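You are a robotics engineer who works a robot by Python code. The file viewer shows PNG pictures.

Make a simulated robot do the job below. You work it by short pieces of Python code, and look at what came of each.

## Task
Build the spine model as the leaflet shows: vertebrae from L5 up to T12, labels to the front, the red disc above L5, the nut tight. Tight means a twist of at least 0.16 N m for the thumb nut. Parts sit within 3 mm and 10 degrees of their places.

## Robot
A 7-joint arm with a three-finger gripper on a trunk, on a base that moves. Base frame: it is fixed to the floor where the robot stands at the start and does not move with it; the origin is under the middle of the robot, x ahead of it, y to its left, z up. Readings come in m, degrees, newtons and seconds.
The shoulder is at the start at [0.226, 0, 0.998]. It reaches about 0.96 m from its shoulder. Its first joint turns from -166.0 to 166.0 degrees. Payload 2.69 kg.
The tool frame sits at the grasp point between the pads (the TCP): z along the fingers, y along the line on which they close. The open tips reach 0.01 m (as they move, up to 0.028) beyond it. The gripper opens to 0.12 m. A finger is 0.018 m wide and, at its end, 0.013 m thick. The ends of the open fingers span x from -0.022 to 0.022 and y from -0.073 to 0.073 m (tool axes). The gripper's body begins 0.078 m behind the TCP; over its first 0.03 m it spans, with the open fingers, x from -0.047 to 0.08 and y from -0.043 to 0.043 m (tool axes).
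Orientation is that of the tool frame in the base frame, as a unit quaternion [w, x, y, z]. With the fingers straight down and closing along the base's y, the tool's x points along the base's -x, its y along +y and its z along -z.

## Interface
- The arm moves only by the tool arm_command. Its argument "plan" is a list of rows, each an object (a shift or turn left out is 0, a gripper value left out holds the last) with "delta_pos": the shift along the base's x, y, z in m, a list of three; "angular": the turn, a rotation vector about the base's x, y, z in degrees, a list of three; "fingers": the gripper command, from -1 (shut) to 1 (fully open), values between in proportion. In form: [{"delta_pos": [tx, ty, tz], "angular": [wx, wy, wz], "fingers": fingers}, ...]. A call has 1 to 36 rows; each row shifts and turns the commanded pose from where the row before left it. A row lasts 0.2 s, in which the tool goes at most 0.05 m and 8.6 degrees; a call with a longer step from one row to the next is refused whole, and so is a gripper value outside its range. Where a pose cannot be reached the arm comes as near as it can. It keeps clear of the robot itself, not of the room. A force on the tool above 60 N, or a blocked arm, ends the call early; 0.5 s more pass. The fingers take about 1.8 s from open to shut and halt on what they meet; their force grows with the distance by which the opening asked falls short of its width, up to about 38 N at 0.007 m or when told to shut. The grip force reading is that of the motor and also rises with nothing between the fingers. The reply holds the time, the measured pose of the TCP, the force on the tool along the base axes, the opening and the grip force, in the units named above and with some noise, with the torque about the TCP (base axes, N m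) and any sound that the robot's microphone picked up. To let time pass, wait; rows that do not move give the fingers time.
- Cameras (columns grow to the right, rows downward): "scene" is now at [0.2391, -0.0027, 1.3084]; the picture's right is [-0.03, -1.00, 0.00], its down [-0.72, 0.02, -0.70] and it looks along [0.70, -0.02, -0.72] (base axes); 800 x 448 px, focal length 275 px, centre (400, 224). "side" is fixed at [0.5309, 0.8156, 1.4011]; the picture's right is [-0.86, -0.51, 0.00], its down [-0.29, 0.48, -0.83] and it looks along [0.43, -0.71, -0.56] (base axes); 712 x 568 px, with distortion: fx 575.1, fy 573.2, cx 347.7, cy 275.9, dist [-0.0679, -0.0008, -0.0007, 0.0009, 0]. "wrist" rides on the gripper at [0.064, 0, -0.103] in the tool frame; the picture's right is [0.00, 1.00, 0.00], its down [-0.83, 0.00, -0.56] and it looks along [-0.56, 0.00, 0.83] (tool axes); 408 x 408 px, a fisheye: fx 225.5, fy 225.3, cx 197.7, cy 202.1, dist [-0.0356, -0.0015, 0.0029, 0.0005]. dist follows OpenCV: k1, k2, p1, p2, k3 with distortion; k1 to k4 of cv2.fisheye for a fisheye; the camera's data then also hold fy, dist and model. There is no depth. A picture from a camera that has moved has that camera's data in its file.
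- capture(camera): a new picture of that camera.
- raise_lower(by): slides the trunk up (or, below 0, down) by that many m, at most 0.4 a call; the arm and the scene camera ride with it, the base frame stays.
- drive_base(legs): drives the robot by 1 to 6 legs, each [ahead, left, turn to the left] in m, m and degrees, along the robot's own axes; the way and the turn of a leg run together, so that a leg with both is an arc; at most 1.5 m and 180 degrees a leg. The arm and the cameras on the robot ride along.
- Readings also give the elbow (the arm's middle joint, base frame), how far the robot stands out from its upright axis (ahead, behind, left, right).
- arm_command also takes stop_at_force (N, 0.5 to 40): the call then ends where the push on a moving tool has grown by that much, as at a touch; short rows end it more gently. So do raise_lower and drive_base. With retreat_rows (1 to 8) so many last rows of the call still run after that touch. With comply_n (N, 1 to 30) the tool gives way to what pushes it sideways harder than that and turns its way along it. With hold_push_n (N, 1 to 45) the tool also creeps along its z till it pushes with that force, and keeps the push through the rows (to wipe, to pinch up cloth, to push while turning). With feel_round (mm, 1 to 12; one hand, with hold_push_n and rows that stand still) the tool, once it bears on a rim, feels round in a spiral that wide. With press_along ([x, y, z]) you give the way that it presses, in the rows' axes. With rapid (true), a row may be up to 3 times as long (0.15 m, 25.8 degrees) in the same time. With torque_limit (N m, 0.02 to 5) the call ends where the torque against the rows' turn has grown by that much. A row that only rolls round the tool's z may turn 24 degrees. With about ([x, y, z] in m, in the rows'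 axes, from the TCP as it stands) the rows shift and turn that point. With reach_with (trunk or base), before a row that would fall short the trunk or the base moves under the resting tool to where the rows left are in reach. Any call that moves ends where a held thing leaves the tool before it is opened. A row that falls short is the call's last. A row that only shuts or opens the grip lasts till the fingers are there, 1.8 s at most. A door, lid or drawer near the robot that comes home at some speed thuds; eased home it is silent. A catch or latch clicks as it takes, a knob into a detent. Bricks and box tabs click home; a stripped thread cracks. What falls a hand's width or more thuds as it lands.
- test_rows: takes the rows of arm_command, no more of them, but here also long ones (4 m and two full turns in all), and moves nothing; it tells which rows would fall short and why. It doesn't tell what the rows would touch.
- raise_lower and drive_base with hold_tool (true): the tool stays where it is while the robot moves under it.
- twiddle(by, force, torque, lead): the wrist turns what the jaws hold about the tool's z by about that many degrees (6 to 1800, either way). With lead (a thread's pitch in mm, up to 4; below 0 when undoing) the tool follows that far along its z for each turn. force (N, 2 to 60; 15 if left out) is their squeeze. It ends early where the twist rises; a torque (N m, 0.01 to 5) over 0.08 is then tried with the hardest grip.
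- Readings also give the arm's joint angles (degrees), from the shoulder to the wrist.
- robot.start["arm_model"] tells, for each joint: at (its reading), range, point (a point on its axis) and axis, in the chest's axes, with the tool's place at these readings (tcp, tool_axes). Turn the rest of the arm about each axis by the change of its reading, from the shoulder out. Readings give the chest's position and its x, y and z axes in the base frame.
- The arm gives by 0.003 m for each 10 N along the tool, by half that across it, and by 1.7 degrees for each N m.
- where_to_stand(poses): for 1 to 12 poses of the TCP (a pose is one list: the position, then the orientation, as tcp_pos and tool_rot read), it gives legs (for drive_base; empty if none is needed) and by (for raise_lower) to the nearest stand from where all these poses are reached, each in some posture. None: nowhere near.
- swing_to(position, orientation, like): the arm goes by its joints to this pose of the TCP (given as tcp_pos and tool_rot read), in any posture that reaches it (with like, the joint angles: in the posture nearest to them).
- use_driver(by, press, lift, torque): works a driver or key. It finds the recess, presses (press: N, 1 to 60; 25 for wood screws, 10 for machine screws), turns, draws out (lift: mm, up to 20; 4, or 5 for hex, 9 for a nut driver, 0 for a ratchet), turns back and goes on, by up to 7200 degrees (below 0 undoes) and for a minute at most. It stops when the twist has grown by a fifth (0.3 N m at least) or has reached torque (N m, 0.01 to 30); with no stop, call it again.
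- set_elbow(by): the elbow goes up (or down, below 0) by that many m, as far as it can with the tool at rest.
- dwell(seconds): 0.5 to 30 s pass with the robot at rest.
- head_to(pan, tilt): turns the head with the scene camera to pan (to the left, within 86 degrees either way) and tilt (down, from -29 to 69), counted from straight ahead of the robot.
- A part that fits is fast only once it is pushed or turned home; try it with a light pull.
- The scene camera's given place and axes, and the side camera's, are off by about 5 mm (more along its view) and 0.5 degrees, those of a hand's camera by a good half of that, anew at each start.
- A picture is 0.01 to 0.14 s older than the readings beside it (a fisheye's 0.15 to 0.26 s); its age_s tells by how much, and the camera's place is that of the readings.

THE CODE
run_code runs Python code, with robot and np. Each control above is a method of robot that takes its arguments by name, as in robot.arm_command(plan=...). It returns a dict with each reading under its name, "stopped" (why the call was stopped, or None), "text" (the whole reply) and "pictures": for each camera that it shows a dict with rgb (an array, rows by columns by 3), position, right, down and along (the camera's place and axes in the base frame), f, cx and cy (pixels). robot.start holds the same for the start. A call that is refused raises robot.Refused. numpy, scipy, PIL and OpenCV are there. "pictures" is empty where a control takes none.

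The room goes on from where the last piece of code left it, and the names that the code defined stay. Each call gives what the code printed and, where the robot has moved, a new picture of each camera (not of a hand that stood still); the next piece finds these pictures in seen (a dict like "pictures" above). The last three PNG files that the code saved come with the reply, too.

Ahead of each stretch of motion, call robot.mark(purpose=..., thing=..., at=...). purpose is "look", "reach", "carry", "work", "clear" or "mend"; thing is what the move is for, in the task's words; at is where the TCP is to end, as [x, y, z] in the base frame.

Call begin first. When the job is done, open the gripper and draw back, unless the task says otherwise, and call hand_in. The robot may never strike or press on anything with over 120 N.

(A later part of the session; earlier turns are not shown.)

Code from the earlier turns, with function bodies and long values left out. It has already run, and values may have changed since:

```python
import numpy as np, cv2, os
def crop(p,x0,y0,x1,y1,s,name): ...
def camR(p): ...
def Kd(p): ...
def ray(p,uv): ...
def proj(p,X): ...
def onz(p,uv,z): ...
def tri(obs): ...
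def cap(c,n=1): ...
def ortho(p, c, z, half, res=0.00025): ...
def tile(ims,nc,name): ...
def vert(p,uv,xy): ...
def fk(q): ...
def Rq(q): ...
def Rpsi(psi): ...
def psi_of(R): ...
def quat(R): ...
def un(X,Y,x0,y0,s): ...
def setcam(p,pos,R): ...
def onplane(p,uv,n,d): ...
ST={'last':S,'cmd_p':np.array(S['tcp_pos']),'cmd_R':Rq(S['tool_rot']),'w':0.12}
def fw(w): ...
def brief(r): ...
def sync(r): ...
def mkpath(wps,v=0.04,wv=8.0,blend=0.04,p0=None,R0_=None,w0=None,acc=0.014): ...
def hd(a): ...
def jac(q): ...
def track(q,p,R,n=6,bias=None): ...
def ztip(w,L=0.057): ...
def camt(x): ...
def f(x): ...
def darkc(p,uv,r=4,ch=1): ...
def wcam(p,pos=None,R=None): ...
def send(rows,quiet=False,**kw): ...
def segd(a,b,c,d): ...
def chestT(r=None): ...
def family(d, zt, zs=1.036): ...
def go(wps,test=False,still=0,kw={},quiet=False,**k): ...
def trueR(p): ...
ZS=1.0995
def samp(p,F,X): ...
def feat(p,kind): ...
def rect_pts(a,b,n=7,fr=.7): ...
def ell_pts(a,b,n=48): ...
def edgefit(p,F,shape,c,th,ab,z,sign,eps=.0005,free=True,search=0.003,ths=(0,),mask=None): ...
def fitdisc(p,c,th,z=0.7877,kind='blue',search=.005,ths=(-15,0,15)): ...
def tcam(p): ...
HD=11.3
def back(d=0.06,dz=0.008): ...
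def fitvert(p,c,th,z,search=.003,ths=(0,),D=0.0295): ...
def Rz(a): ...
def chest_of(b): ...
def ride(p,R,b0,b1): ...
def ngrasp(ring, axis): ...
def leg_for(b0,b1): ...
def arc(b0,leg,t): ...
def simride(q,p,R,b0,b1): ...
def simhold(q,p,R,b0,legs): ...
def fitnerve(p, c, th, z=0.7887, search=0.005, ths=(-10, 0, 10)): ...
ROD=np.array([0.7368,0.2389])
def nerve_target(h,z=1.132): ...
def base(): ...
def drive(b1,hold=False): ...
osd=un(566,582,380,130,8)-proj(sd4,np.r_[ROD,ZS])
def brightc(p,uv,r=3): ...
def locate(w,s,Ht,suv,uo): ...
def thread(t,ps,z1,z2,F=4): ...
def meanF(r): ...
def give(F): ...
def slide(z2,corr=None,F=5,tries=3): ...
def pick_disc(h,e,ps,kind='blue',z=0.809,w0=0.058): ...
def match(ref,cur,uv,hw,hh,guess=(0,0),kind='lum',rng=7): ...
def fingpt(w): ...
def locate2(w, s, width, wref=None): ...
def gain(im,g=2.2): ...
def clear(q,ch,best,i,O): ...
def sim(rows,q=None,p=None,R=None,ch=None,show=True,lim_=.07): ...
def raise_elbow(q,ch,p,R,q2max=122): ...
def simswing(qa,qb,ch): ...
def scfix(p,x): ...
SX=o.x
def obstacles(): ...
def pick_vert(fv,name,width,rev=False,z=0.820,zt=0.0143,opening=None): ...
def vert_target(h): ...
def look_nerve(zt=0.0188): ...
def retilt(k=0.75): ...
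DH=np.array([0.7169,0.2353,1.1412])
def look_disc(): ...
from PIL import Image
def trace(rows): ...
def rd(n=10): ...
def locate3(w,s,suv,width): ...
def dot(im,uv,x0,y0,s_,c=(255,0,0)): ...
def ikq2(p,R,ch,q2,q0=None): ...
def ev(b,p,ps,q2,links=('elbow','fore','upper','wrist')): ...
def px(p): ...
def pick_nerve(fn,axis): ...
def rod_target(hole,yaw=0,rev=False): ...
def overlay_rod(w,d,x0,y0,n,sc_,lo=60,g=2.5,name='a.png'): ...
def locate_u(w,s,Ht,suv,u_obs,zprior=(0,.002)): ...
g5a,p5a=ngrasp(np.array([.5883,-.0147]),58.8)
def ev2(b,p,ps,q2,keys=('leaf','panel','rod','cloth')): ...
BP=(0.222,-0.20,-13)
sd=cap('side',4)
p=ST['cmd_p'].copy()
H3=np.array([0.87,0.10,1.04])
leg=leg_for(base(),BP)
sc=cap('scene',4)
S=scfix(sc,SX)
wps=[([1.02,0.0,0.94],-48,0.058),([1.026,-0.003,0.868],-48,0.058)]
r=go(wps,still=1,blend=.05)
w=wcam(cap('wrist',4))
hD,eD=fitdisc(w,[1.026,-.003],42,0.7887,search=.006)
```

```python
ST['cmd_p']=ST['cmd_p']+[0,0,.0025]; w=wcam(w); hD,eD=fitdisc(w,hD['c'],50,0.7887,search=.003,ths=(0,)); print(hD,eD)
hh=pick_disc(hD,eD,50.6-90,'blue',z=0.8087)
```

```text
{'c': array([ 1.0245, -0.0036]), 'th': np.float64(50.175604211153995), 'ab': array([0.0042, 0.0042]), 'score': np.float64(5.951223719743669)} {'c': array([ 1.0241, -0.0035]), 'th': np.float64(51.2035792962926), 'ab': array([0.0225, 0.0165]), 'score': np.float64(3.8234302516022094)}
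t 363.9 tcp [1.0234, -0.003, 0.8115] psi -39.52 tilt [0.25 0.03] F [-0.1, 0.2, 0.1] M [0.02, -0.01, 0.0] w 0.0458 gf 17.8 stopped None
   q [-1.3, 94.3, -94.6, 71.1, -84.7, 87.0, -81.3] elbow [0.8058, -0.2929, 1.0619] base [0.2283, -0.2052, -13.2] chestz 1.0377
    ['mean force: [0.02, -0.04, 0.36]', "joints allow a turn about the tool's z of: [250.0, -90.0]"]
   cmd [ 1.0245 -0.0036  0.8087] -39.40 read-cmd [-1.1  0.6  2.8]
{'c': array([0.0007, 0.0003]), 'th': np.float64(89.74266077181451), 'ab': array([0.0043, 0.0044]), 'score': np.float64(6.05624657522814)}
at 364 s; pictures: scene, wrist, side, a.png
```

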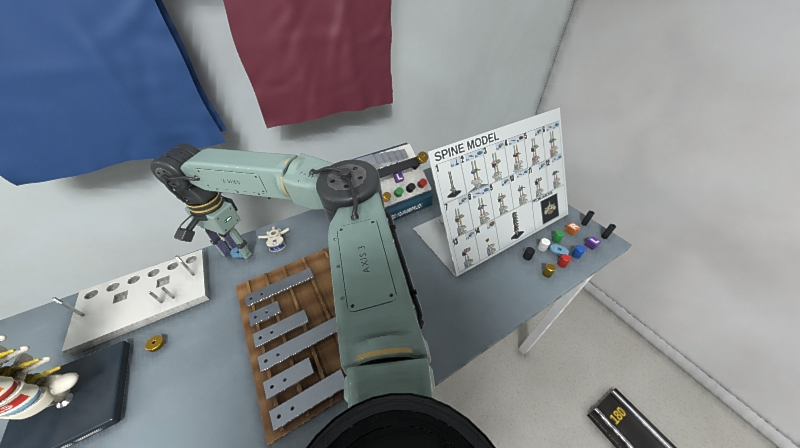

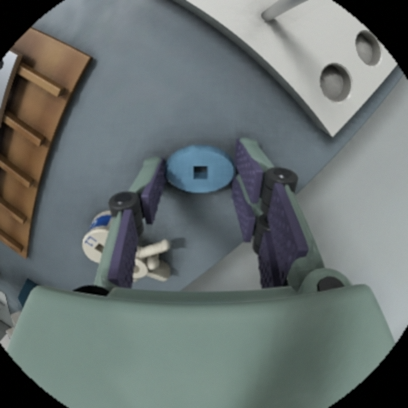

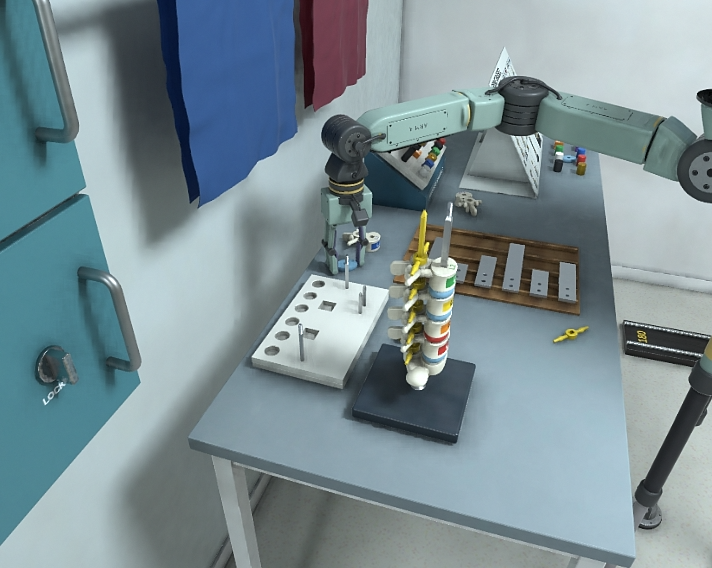

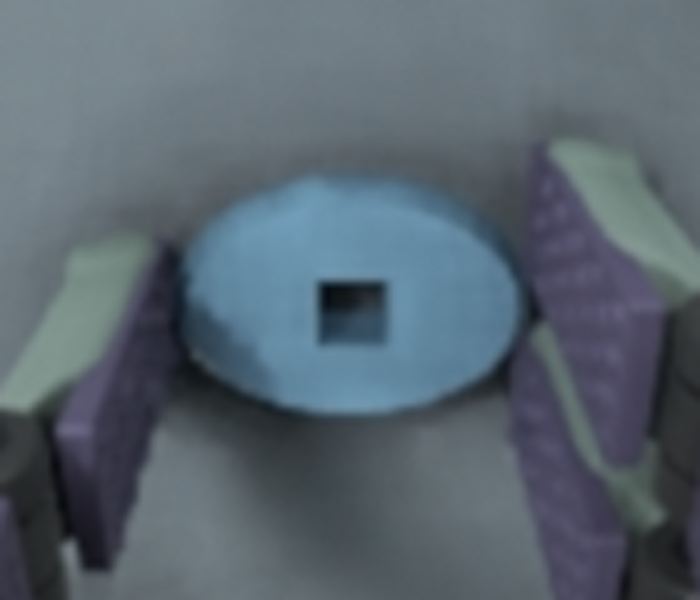

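```python
hc=hh['c'].copy(); t,ps=rod_target(hc,hh['th']-90); p=ST['cmd_p'].copy(); print(DH)
wps=[(p+[0,0,.11],None,None),([0.78,0.15,1.138],HD,None),(DH,HD,None)]
sim(mkpath(wps,blend=.05))
robot.mark(purpose='carry',thing='blue disc',at=[float(t[0]),float(t[1]),1.042])
r=go(wps,blend=.05,still=2)
w,s,d=look_disc()
```

```text
[0.7169 0.2353 1.1412]
sim: q [-38. 120. -79.  62. -67. 113. -97.] elbow [ 0.7114 -0.0933  1.2256] lim 2 {'fing-rod': (-0.008, 15)}
t 367.8 tcp [0.7154, 0.2354, 1.1443] psi 11.14 tilt [0.46 0.04] F [0.4, -0.2, 0.3] M [-0.04, 0.0, -0.02] w 0.0458 gf 17.9 stopped None
   q [-38.5, 120.5, -78.8, 61.8, -66.8, 112.8, -96.3] elbow [0.7114, -0.0939, 1.2267] base [0.2283, -0.2052, -13.2] chestz 1.0377
    ['mean force: [0.32, 0.27, 0.5]', "joints allow a turn about the tool's z of: [270.0, -70.0]"]
   cmd [0.7169 0.2353 1.1412] 11.30 read-cmd [-1.5  0.1  3.1]
wrist [-1.0978 -1.2179] 1.0 side [ 2.0343 -1.4072] 0.89 offset mm [-1.609   0.7584  2.9484] res [-0.1008  0.6456 -0.5537 -0.5405]
at 368 s; pictures: scene, wrist, side, a.png, b.png
```

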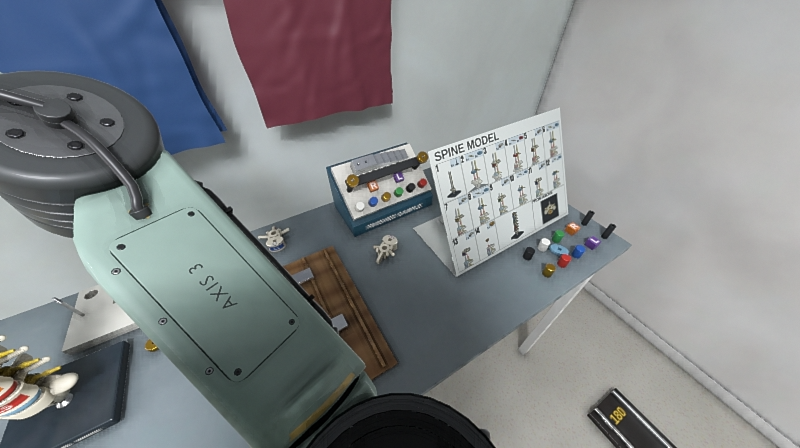

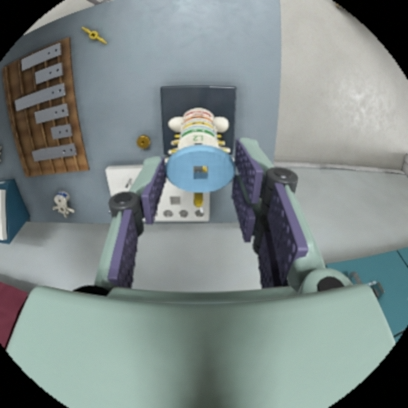

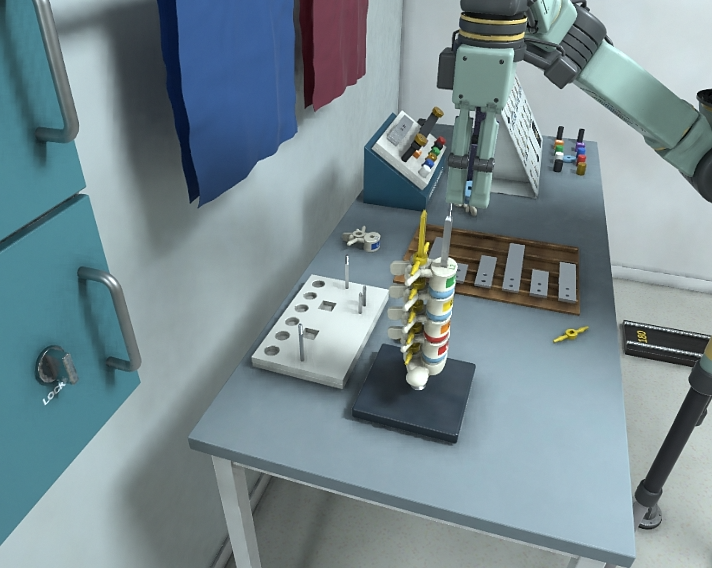

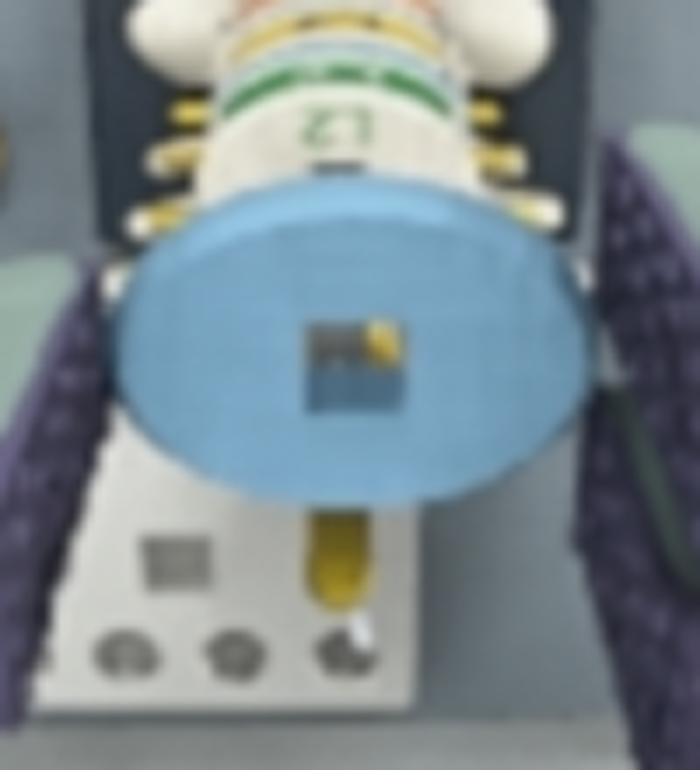

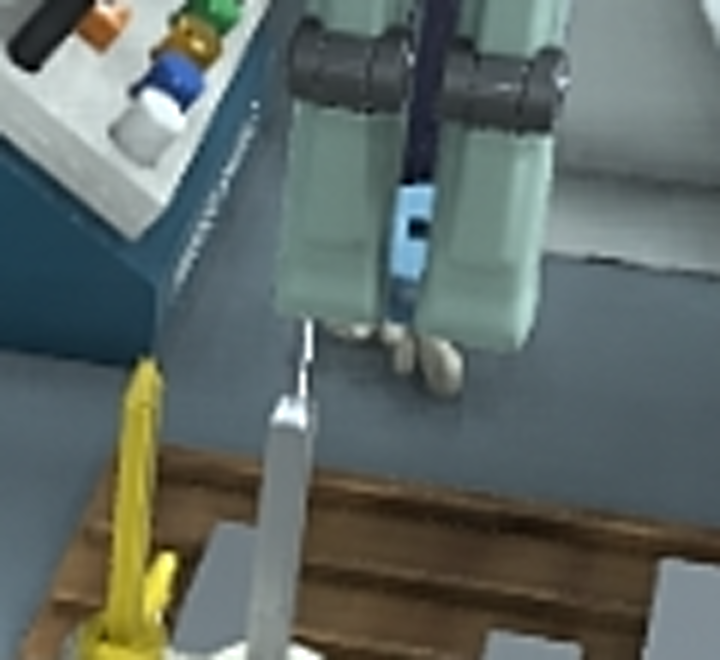

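```python
ST['cmd_p']=ST['cmd_p']+np.array([-.0019,.0007,.0025])
robot.mark(purpose='carry',thing='blue disc',at=[float(t[0]),float(t[1]),1.042])
r=thread(t,ps+.2,ZS+0.0297+.008,1.041,F=4.5)
crop(cap('side',2),380,170,500,330,6,'a.png')
```

```text
t 373.3 tcp [0.7366, 0.2392, 1.0458] psi 11.36 tilt [0.23 0.02] F [-0.4, 0.2, 0.5] M [0.04, 0.01, 0.01] w 0.0458 gf 17.4 stopped stopped in row 25: the force on the tool changed by as much as was asked; the commanded pose now lies on the row's line, as far along as the tool got
   q [-33.2, 112.6, -81.4, 73.0, -70.5, 104.0, -94.0] elbow [0.7453, -0.1083, 1.1815] base [0.2283, -0.2052, -13.2] chestz 1.0377
    ["joints allow a turn about the tool's z of: [270.0, -80.0]", "stopped in row 25: the force on the tool changed by as much as was asked; the commanded pose now lies on the row's line, as far along as the tool got"]
   cmd [0.7375 0.2387 1.0452] 11.24 read-cmd [-0.9  0.5  0.6]
at 373 s; pictures: scene, wrist, side, a.png
```

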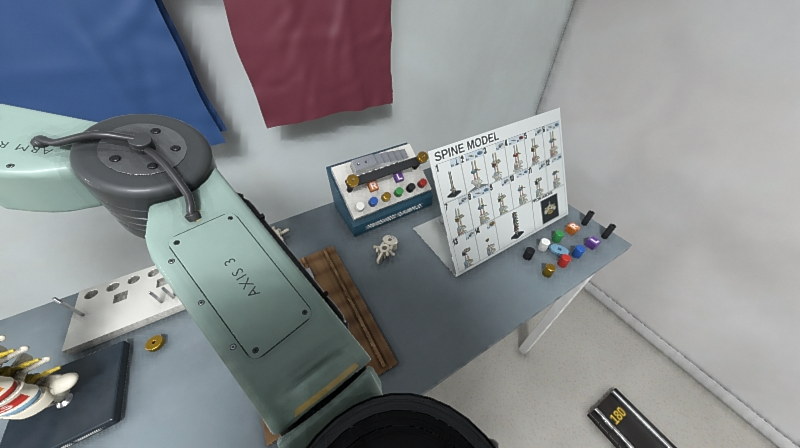

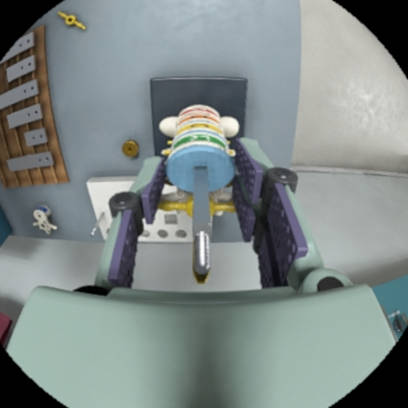

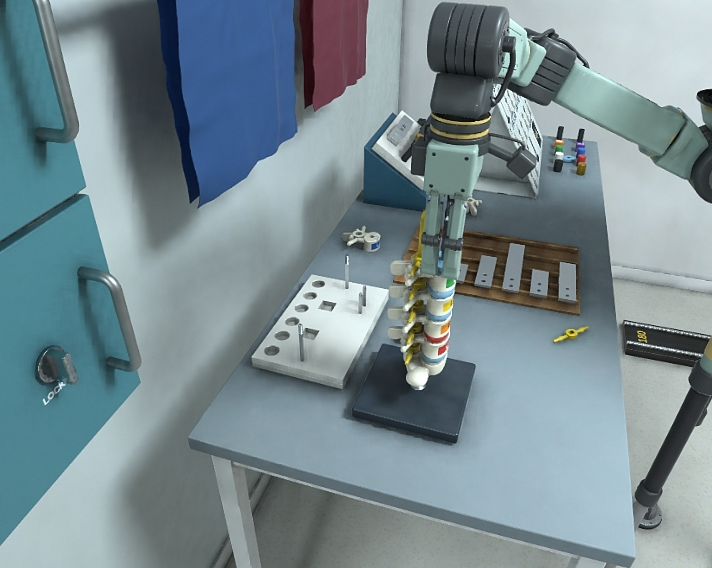

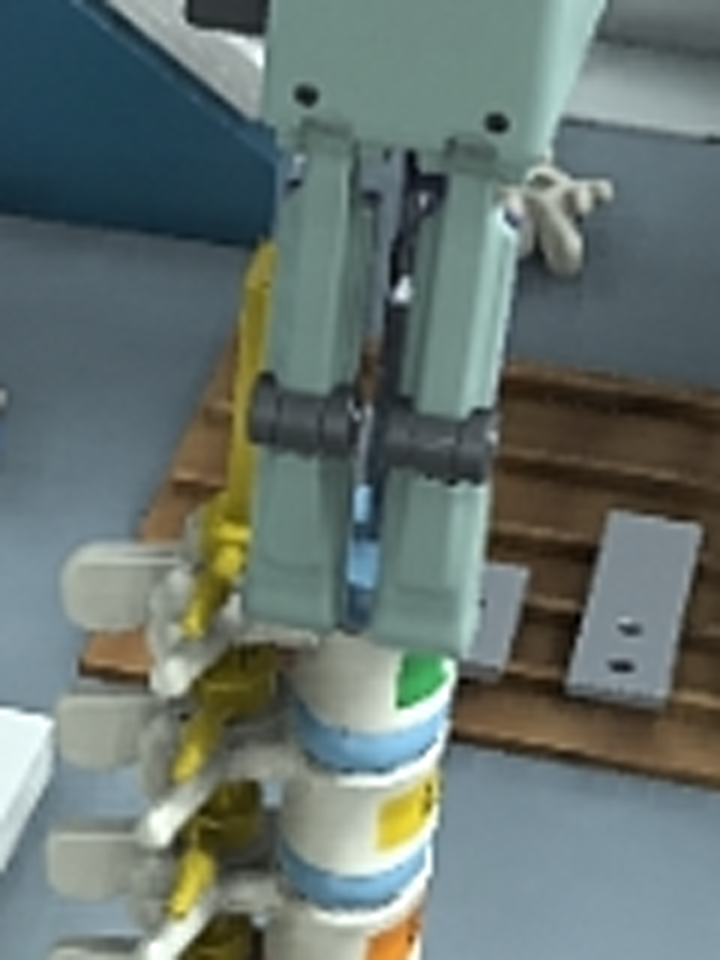

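```python
robot.mark(purpose='clear',thing='blue disc',at=[float(x) for x in back(.07,.015)])
r=send([{'fingers':fw(0.051)},{'fingers':fw(0.058)},{'delta_pos':[0,0,0]}])
wps=[(back(.07,.015),None,None),([0.70,0.11,1.055],None,None),([1.01,-0.09,0.95],5,0.058),([1.023,-0.098,0.88],5,0.058)]
sim(mkpath(wps,blend=.04))
robot.mark(purpose='reach',thing='vertebra L1',at=[1.023,-0.098,0.82])
r=go(wps,blend=.04,still=1)
w=wcam(cap('wrist',4)); fv=fitvert(w,[1.023,-0.098],5,0.803,search=.006,D=.03); print(fv)
Image.fromarray(ortho(w,fv['c']+0.015*hd(fv['th'])[:2],0.803,.06,res=.00015)).save('a.png'); crop(cap('side',3),380,190,480,350,6,'c.png')
```

```text
t 375.2 tcp [0.7368, 0.2405, 1.0486] psi 11.25 tilt [0.33 0.15] F [-0.9, 0.2, 0.2] M [-0.02, 0.0, -0.01] w 0.0581 gf 0.0 stopped None
   q [-33.3, 112.8, -81.3, 72.7, -70.4, 104.3, -94.2] elbow [0.7475, -0.1077, 1.1803] base [0.2283, -0.2052, -13.2] chestz 1.0378
    ['mean force: [-0.16, -0.17, 0.2]', "joints allow a turn about the tool's z of: [270.0, -80.0]"]
   cmd [0.7375 0.2387 1.0452] 11.24 read-cmd [-0.7  1.8  3.4]
sim: q [  11.   94.  -83.   79.  -87.   97. -130.] elbow [ 0.7898 -0.3703  1.0672] lim 9 {'wrist-rod': (0.026, 0), 'palm-rod': (-0.007, 0), 'fing-rod': (-0.04, 0), 'cam-rod': (0.06, 0)}
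t 380.0 tcp [1.0222, -0.097, 0.8818] psi 5.27 tilt [ 0.35 -0.1 ] F [0.2, 0.3, 0.4] M [-0.03, 0.01, 0.0] w 0.0581 gf 0.0 stopped None
   q [11.5, 96.5, -86.1, 79.5, -84.7, 94.7, -130.0] elbow [0.7852, -0.3725, 1.0811] base [0.2283, -0.2052, -13.2] chestz 1.0386
    ["joints allow a turn about the tool's z of: [310.0, -40.0]"]
   cmd [ 1.023 -0.098  0.88 ] 5.00 read-cmd [-0.8  1.   1.8]
{'c': array([ 1.0179, -0.0979]), 'o': array([ 1.0475, -0.0956]), 'th': np.float64(4.546375012196398), 'ths': np.float64(4.76856304319942), 'D': np.float64(0.029641304634572964), 'ab': array([0.0044, 0.0042]), 'r': array([0.0066, 0.0067]), 'sc': (np.float64(5.784578780551057), np.float64(5.671271334223941))}
at 380 s; pictures: scene, wrist, side, a.png, c.png
```

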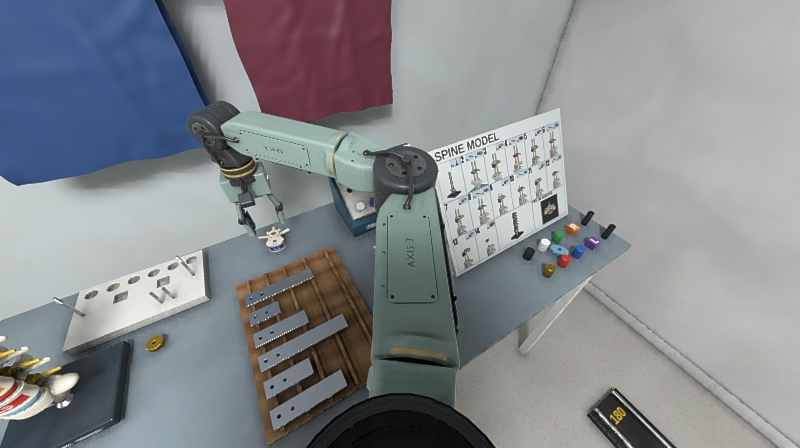

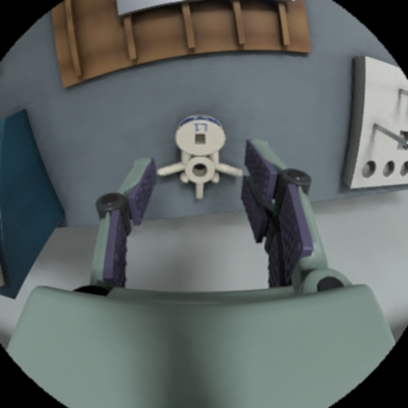

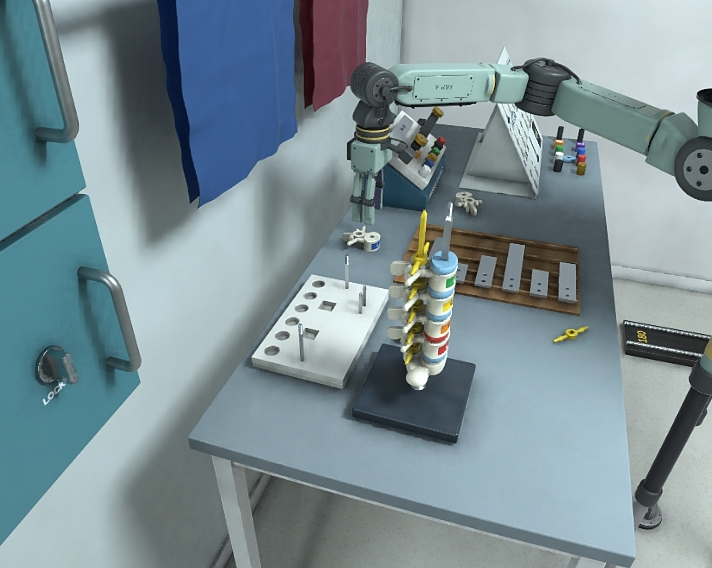

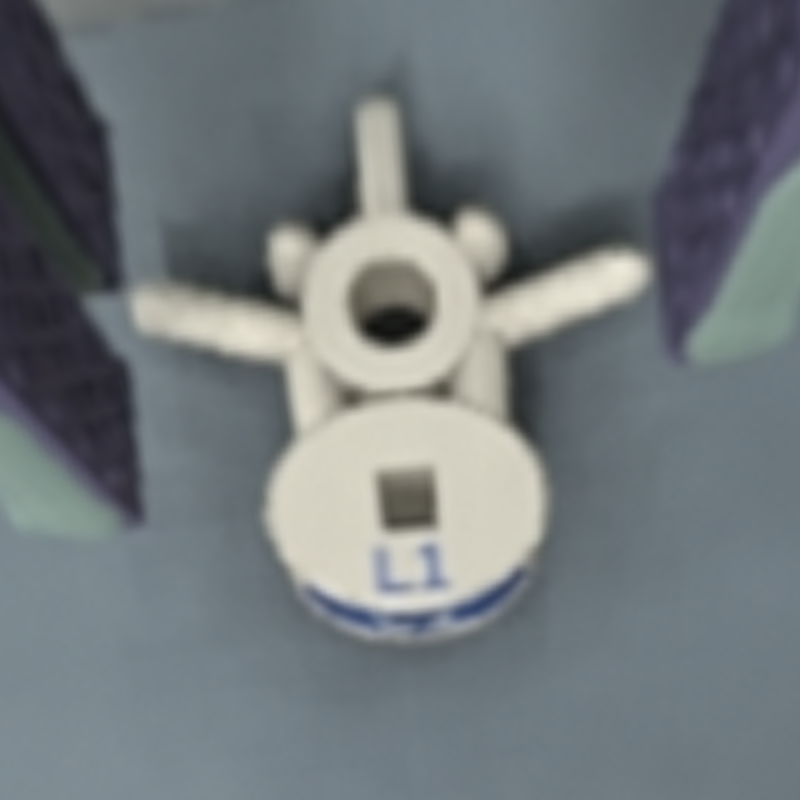

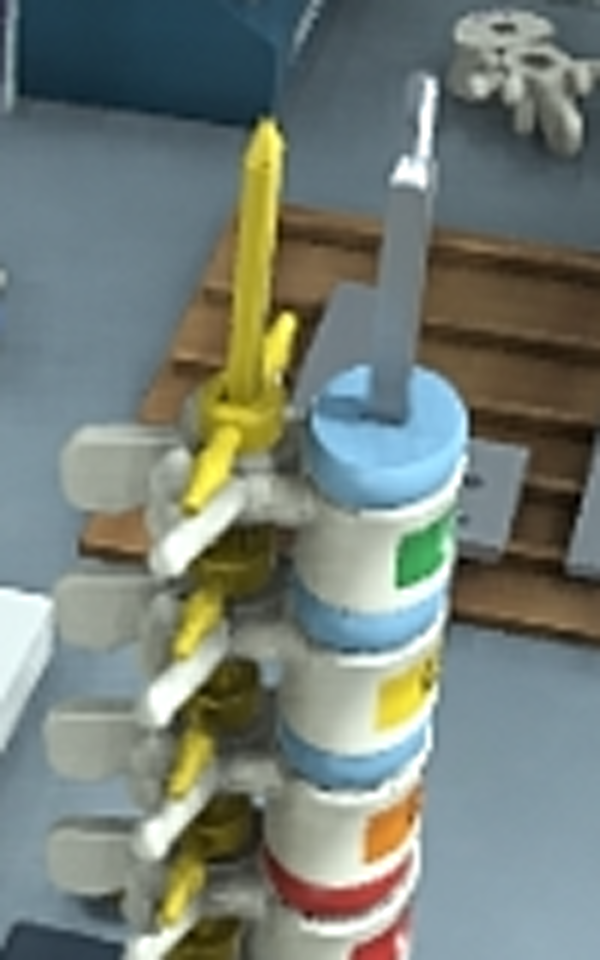

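```python
fv=fitvert(w,fv['c'],fv['th'],0.801,search=.003,D=.03); print(fv)
h,w=pick_vert(fv,'L1',0.043,z=0.818,zt=0.0175)
```

```text
{'c': array([ 1.0185, -0.0979]), 'o': array([ 1.0484, -0.0955]), 'th': np.float64(4.5484302846612765), 'ths': np.float64(4.768715730117735), 'D': np.float64(0.02996625761872294), 'ab': array([0.0045, 0.0043]), 'r': array([0.0066, 0.0068]), 'sc': (np.float64(5.7504069823718735), np.float64(5.635834304538766))}
t 382.4 tcp [1.0173, -0.0961, 0.8197] psi 4.36 tilt [0.46 0.02] F [0.4, 0.6, -0.6] M [0.03, -0.02, 0.0] w 0.042 gf 18.6 stopped None
   q [12.4, 92.1, -90.1, 82.1, -88.4, 90.0, -127.8] elbow [0.7869, -0.3778, 1.0499] base [0.2283, -0.2052, -13.2] chestz 1.0387
    ['mean force: [-0.02, -0.02, -0.06]', "joints allow a turn about the tool's z of: [300.0, -40.0]"]
   cmd [ 1.0185 -0.0979  0.818 ] 4.55 read-cmd [-1.2  1.8  1.7]
{'c': array([-0.0017,  0.0004]), 'o': array([-0.0321,  0.0007]), 'th': np.float64(179.42423107951518), 'ths': np.float64(177.82838251288766), 'D': np.float64(0.030362436962934777), 'ab': array([0.0046, 0.0046]), 'r': array([0.0068, 0.007 ]), 'sc': (np.float64(5.201373656728671), np.float64(4.989996121039103))}
at 382 s; pictures: scene, wrist, side, a.png
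```

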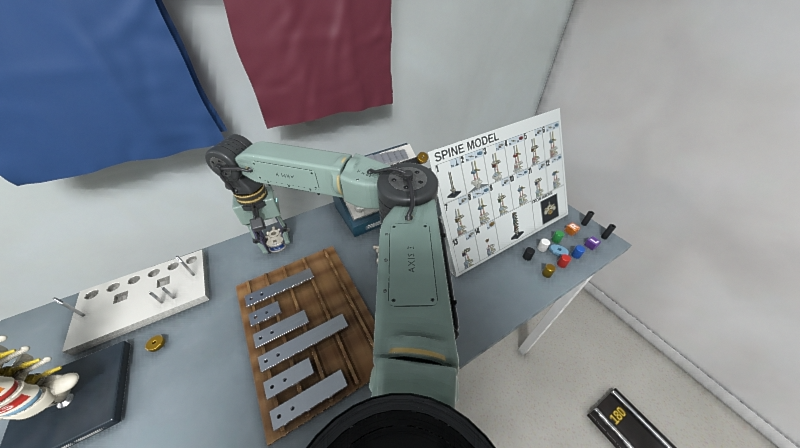

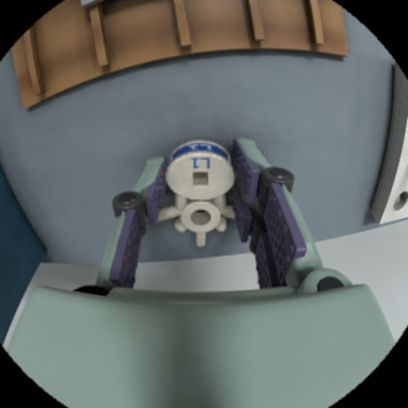

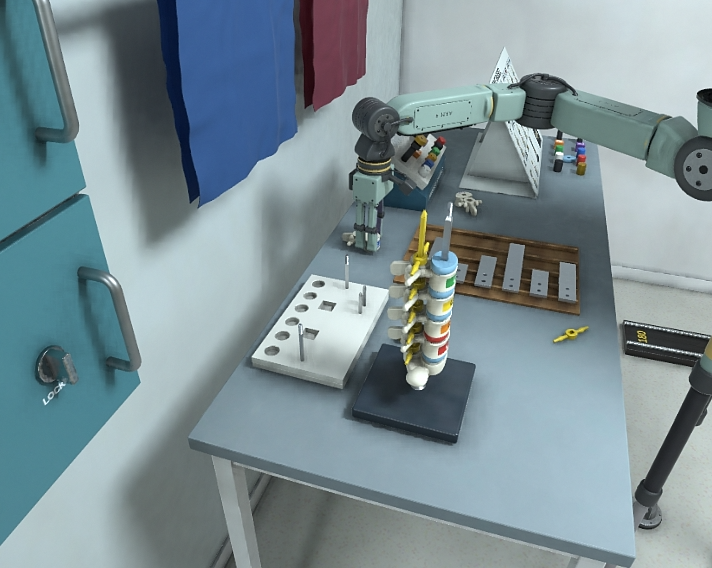

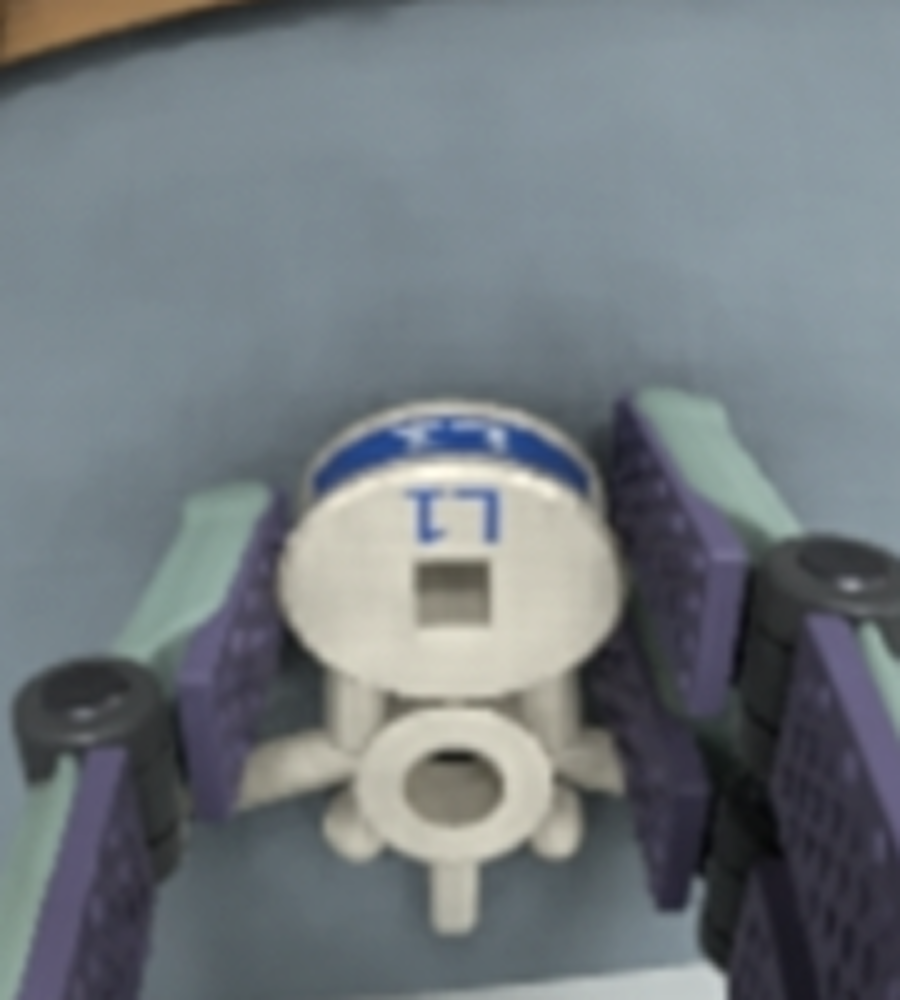

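```python
zt=0.0162; h=fitvert(tcam(w),[0,0],180,zt,D=.03); print(h)
t,ps=vert_target(h); ps=(ps+180)%360-180; print(t,ps)
VH=t+0.025*hd(HD)+0.05*hd(HD-90); VH[2]=1.148; p=ST['cmd_p'].copy()
wps=[(p+[0,0,.09],None,None),([0.82,0.11,1.135],ps,None),(VH,ps,None)]
sim(mkpath(wps,blend=.05))
robot.mark(purpose='carry',thing='vertebra L1',at=[float(t[0]),float(t[1]),1.066])
r=go(wps,blend=.05,still=2)
w=wcam(cap('wrist',4)); s=cap('side',4)
h=fitvert(tcam(w),[0,0],180,zt,D=.03); print(h)
uv=proj(w,np.r_[ROD,ZS]); H=ST['cmd_p']+ST['cmd_R']@np.r_[h['o'],zt]; us=proj(s,H)+osd; print(uv,us)
overlay_rod(w,np.zeros(3),245,102,45,20,lo=80,g=3)
crop(s,390,140,470,190,14,'b.png')
```

```text
{'c': array([-0.001 ,  0.0003]), 'o': array([-0.0311,  0.0006]), 'th': np.float64(179.42631926703152), 'ths': np.float64(177.83335902755115), 'D': np.float64(0.030042462129682812), 'ab': array([0.0045, 0.0046]), 'r': array([0.0067, 0.0069]), 'sc': (np.float64(5.230197239046255), np.float64(5.018846781231893))}
[0.7359 0.2384 0.    ] 10.726319267031528
sim: q [ -30.  121.  -78.   63.  -66.  113. -102.] elbow [ 0.7284 -0.1307  1.2301] lim 2 {'fing-rod': (0.021, 15)}
t 386.3 tcp [0.7697, 0.1953, 1.1508] psi 10.55 tilt [0.22 0.14] F [0.3, -0.7, -0.1] M [-0.05, 0.02, -0.02] w 0.042 gf 18.2 stopped None
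   q [-30.8, 121.2, -78.4, 62.5, -65.8, 113.0, -102.2] elbow [0.7284, -0.1283, 1.2332] base [0.2283, -0.2052, -13.2] chestz 1.0387
    ['mean force: [0.21, 0.35, 0.02]', "joints allow a turn about the tool's z of: [270.0, -70.0]"]
   cmd [0.7702 0.1942 1.148 ] 10.73 read-cmd [-0.5  1.1  2.8]
{'c': array([-0.0011,  0.0004]), 'o': array([-0.031 ,  0.0006]), 'th': np.float64(179.58212761568743), 'ths': np.float64(178.035953314553), 'D': np.float64(0.029896981841497965), 'ab': array([0.0045, 0.0045]), 'r': array([0.0068, 0.0069]), 'sc': (np.float64(6.541929516571722), np.float64(5.734647649503483))}
[268.8717 127.4975] [416.3756 154.6742]
at 386 s; pictures: scene, wrist, side, a.png, b.png
```

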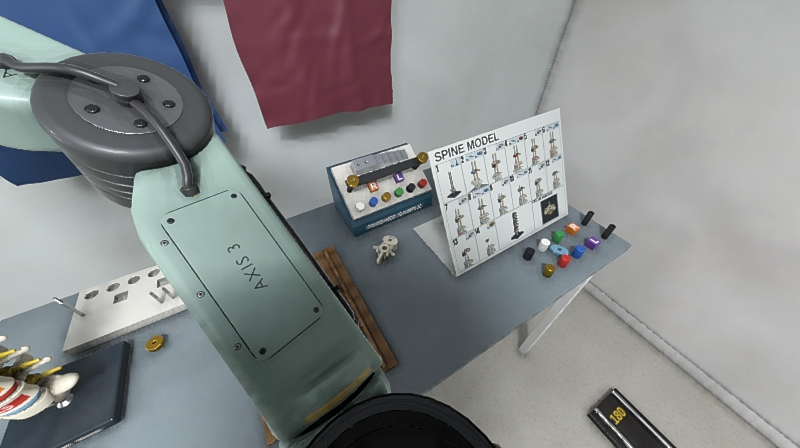

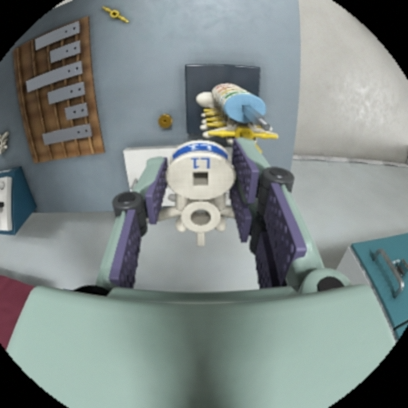

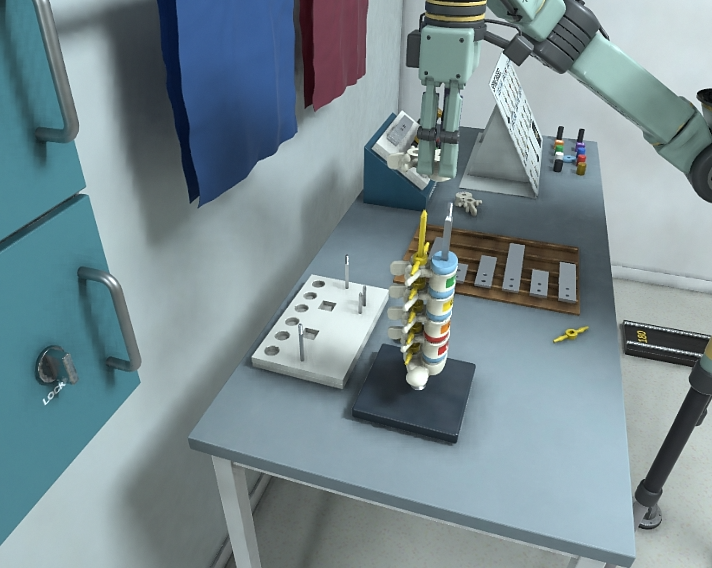

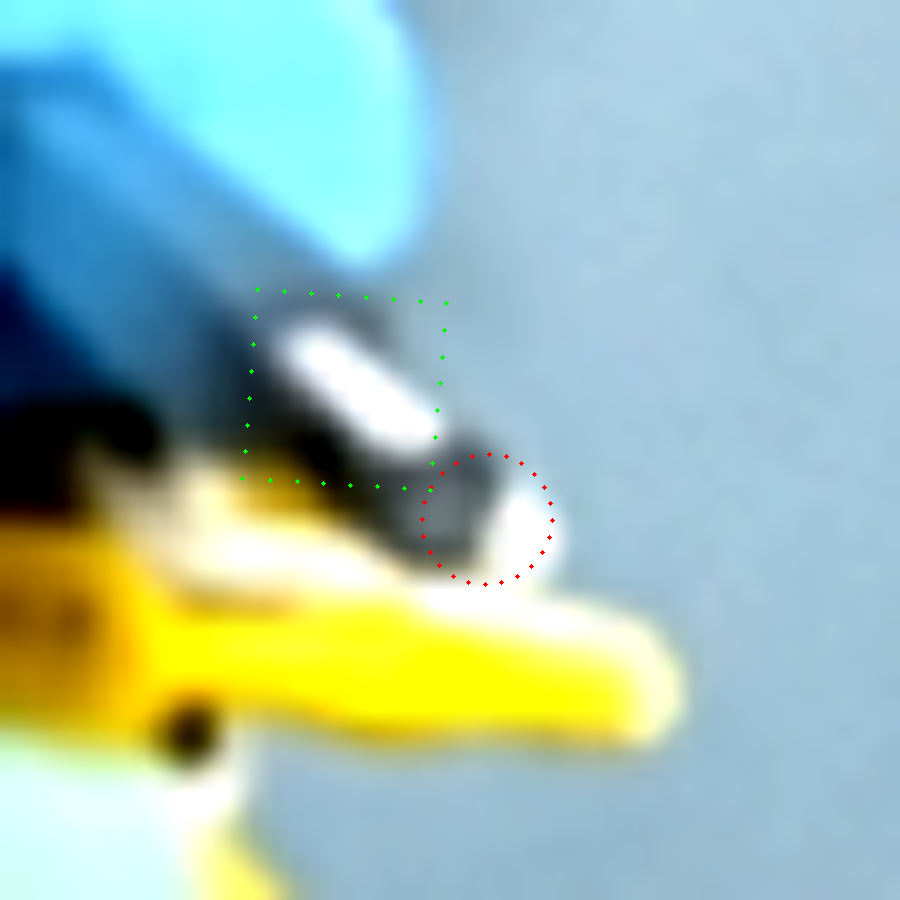

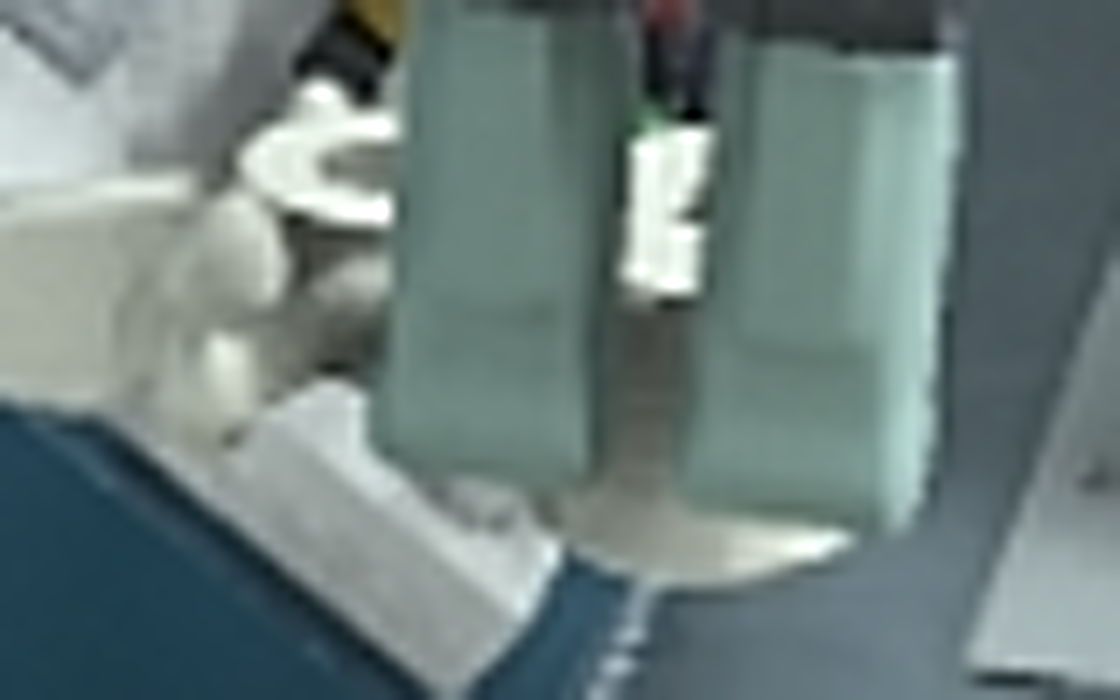

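```python
suv=np.array([266.1,126.6])
d1=locate3(w,s,suv,0.042); d2=locate(w,s,np.r_[h['o'],zt],suv,np.array([417.5,151.3])); print(vert_target(h))
```

```text
side [ 0.9789 -3.4654] 0.75 offset mm [-0.8815  0.5431  4.6559] res [ 0.0028  0.1198 -0.1273 -0.0449]
offset mm [-0.9585  0.4448  4.8865] res [ 0.0105  0.2067 -0.3137 -0.1091]
(array([0.7358, 0.2383, 0.    ]), np.float64(10.882127615687438))
at 386 s; pictures: none, as the robot has not moved
```

```python
ST['cmd_p']=ST['cmd_p']+(d1+d2)/2; t,ps=vert_target(h); ps=(ps+180)%360-180+.4
robot.mark(purpose='carry',thing='vertebra L1',at=[float(t[0]),float(t[1]),1.065])
r=go([([t[0],t[1],1.149],ps,None),([t[0],t[1],1.065],ps,None)],v=0.0055,blend=.003,still=2,kw=dict(stop_at_force=4.5))
crop(cap('side',2),380,150,500,310,6,'a.png')
```

```text
t 392.6 tcp [0.7374, 0.2384, 1.0631] psi 10.91 tilt [0.21 0.25] F [0.0, 0.8, 0.1] M [-0.02, 0.03, -0.02] w 0.042 gf 18.2 stopped stopped in row 28: the force on the tool changed by as much as was asked; the commanded pose now lies on the row's line, as far along as the tool got
   q [-33.6, 114.7, -82.0, 71.2, -68.8, 104.6, -94.8] elbow [0.7375, -0.106, 1.1933] base [0.2283, -0.2052, -13.2] chestz 1.0386
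    ['mean force: [2.02, 3.62, 1.85]', "joints allow a turn about the tool's z of: [270.0, -80.0]", "stopped in row 28: the force on the tool changed by as much as was asked; the commanded pose now lies on the row's line, as far along as the tool got"]
   cmd [0.7358 0.2383 1.0651] 11.28 read-cmd [ 1.6  0.1 -2. ]
at 393 s; pictures: scene, wrist, side, a.png
```

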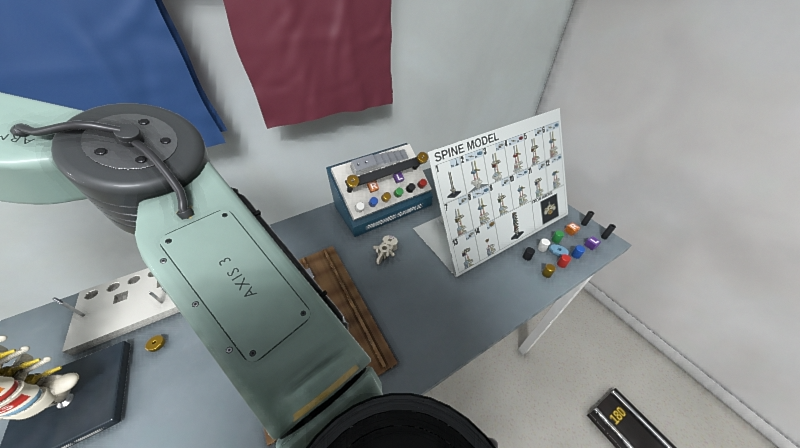

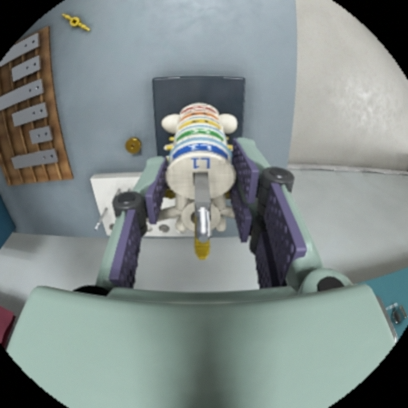

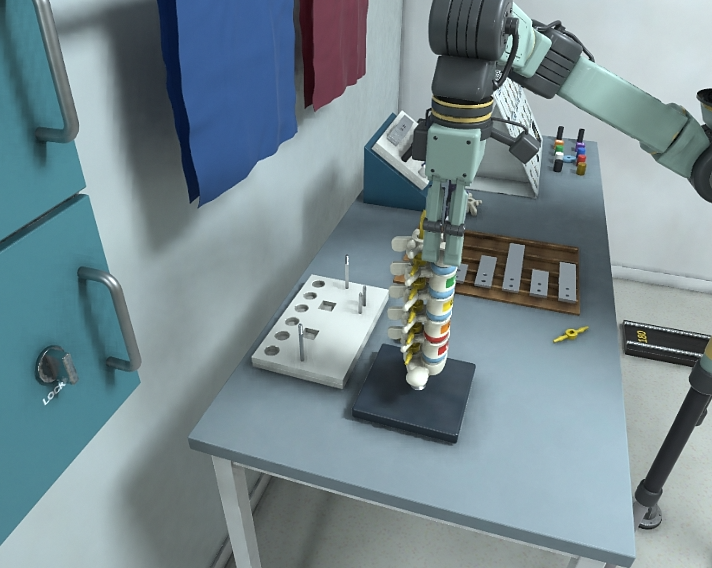

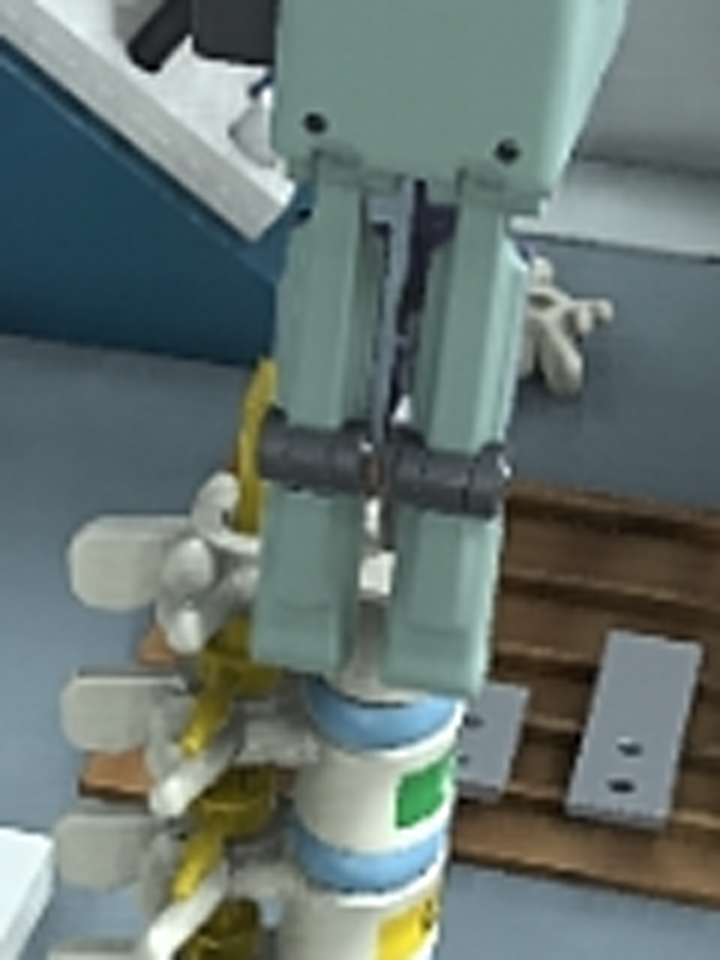

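```python
robot.mark(purpose='clear',thing='vertebra L1',at=[float(x) for x in back(.07,.008)])
r=send([{'fingers':fw(0.048)},{'fingers':fw(0.055)},{'delta_pos':[0,0,0]}])
hv=np.r_[g5a[:2],0.866]
wps=[(back(.07,.008),None,None),([0.635,0.10,0.96],35,0.03),(hv+[0,0,.03],p5a,0.018),(hv,p5a,0.018)]
rows=mkpath(wps,blend=.03); trace(rows); sim(rows); print(robot.test_rows(plan=rows)['text'])
print(robot.test_rows(plan=mkpath(wps+[(g5a-[0,0,.004],p5a,0.018)],blend=.03))['text'])
```

```text
t 394.5 tcp [0.736, 0.2392, 1.0667] psi 10.90 tilt [0.21 0.25] F [0.2, -1.1, 0.3] M [-0.01, 0.0, 0.02] w 0.0552 gf 0.0 stopped None
   q [-33.8, 115.0, -81.9, 70.6, -68.7, 105.0, -95.0] elbow [0.7395, -0.1092, 1.1944] base [0.2283, -0.2052, -13.2] chestz 1.0387
    ['mean force: [-0.17, 0.19, 0.05]', "joints allow a turn about the tool's z of: [270.0, -80.0]"]
   cmd [0.7358 0.2383 1.0651] 11.28 read-cmd [0.2 0.9 1.6]
1 [0.698 0.231 1.07 ] [-33. 116. -80.  77. -66. 104. -89.] [ 0.738 -0.114  1.201]
3 [0.657 0.187 1.039] [-26. 114. -76.  94. -65. 101. -87.] [ 0.758 -0.151  1.193]
5 [0.643 0.133 0.99 ] [-17. 109. -75. 110. -67.  97. -91.] [ 0.781 -0.197  1.166]
7 [0.627 0.076 0.944] [-10. 105. -74. 124. -69.  94. -95.] [ 0.795 -0.241  1.139]
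9 [0.606 0.018 0.902] [ -3. 100. -75. 137. -72.  92. -99.] [ 0.8   -0.286  1.111]
11 [0.602 0.007 0.866] [  -1.   98.  -80.  140.  -78.   90. -100.] [ 0.803 -0.293  1.093]
sim: q [  -1.   98.  -80.  140.  -78.   90. -100.] elbow [ 0.803  -0.2934  1.0933] lim 7 {'wrist-rod': (0.045, 0), 'palm-rod': (0.011, 0), 'fing-rod': (-0.039, 0)}
every row is in reach
every row is in reach
at 394 s; pictures: scene, wrist, side
```

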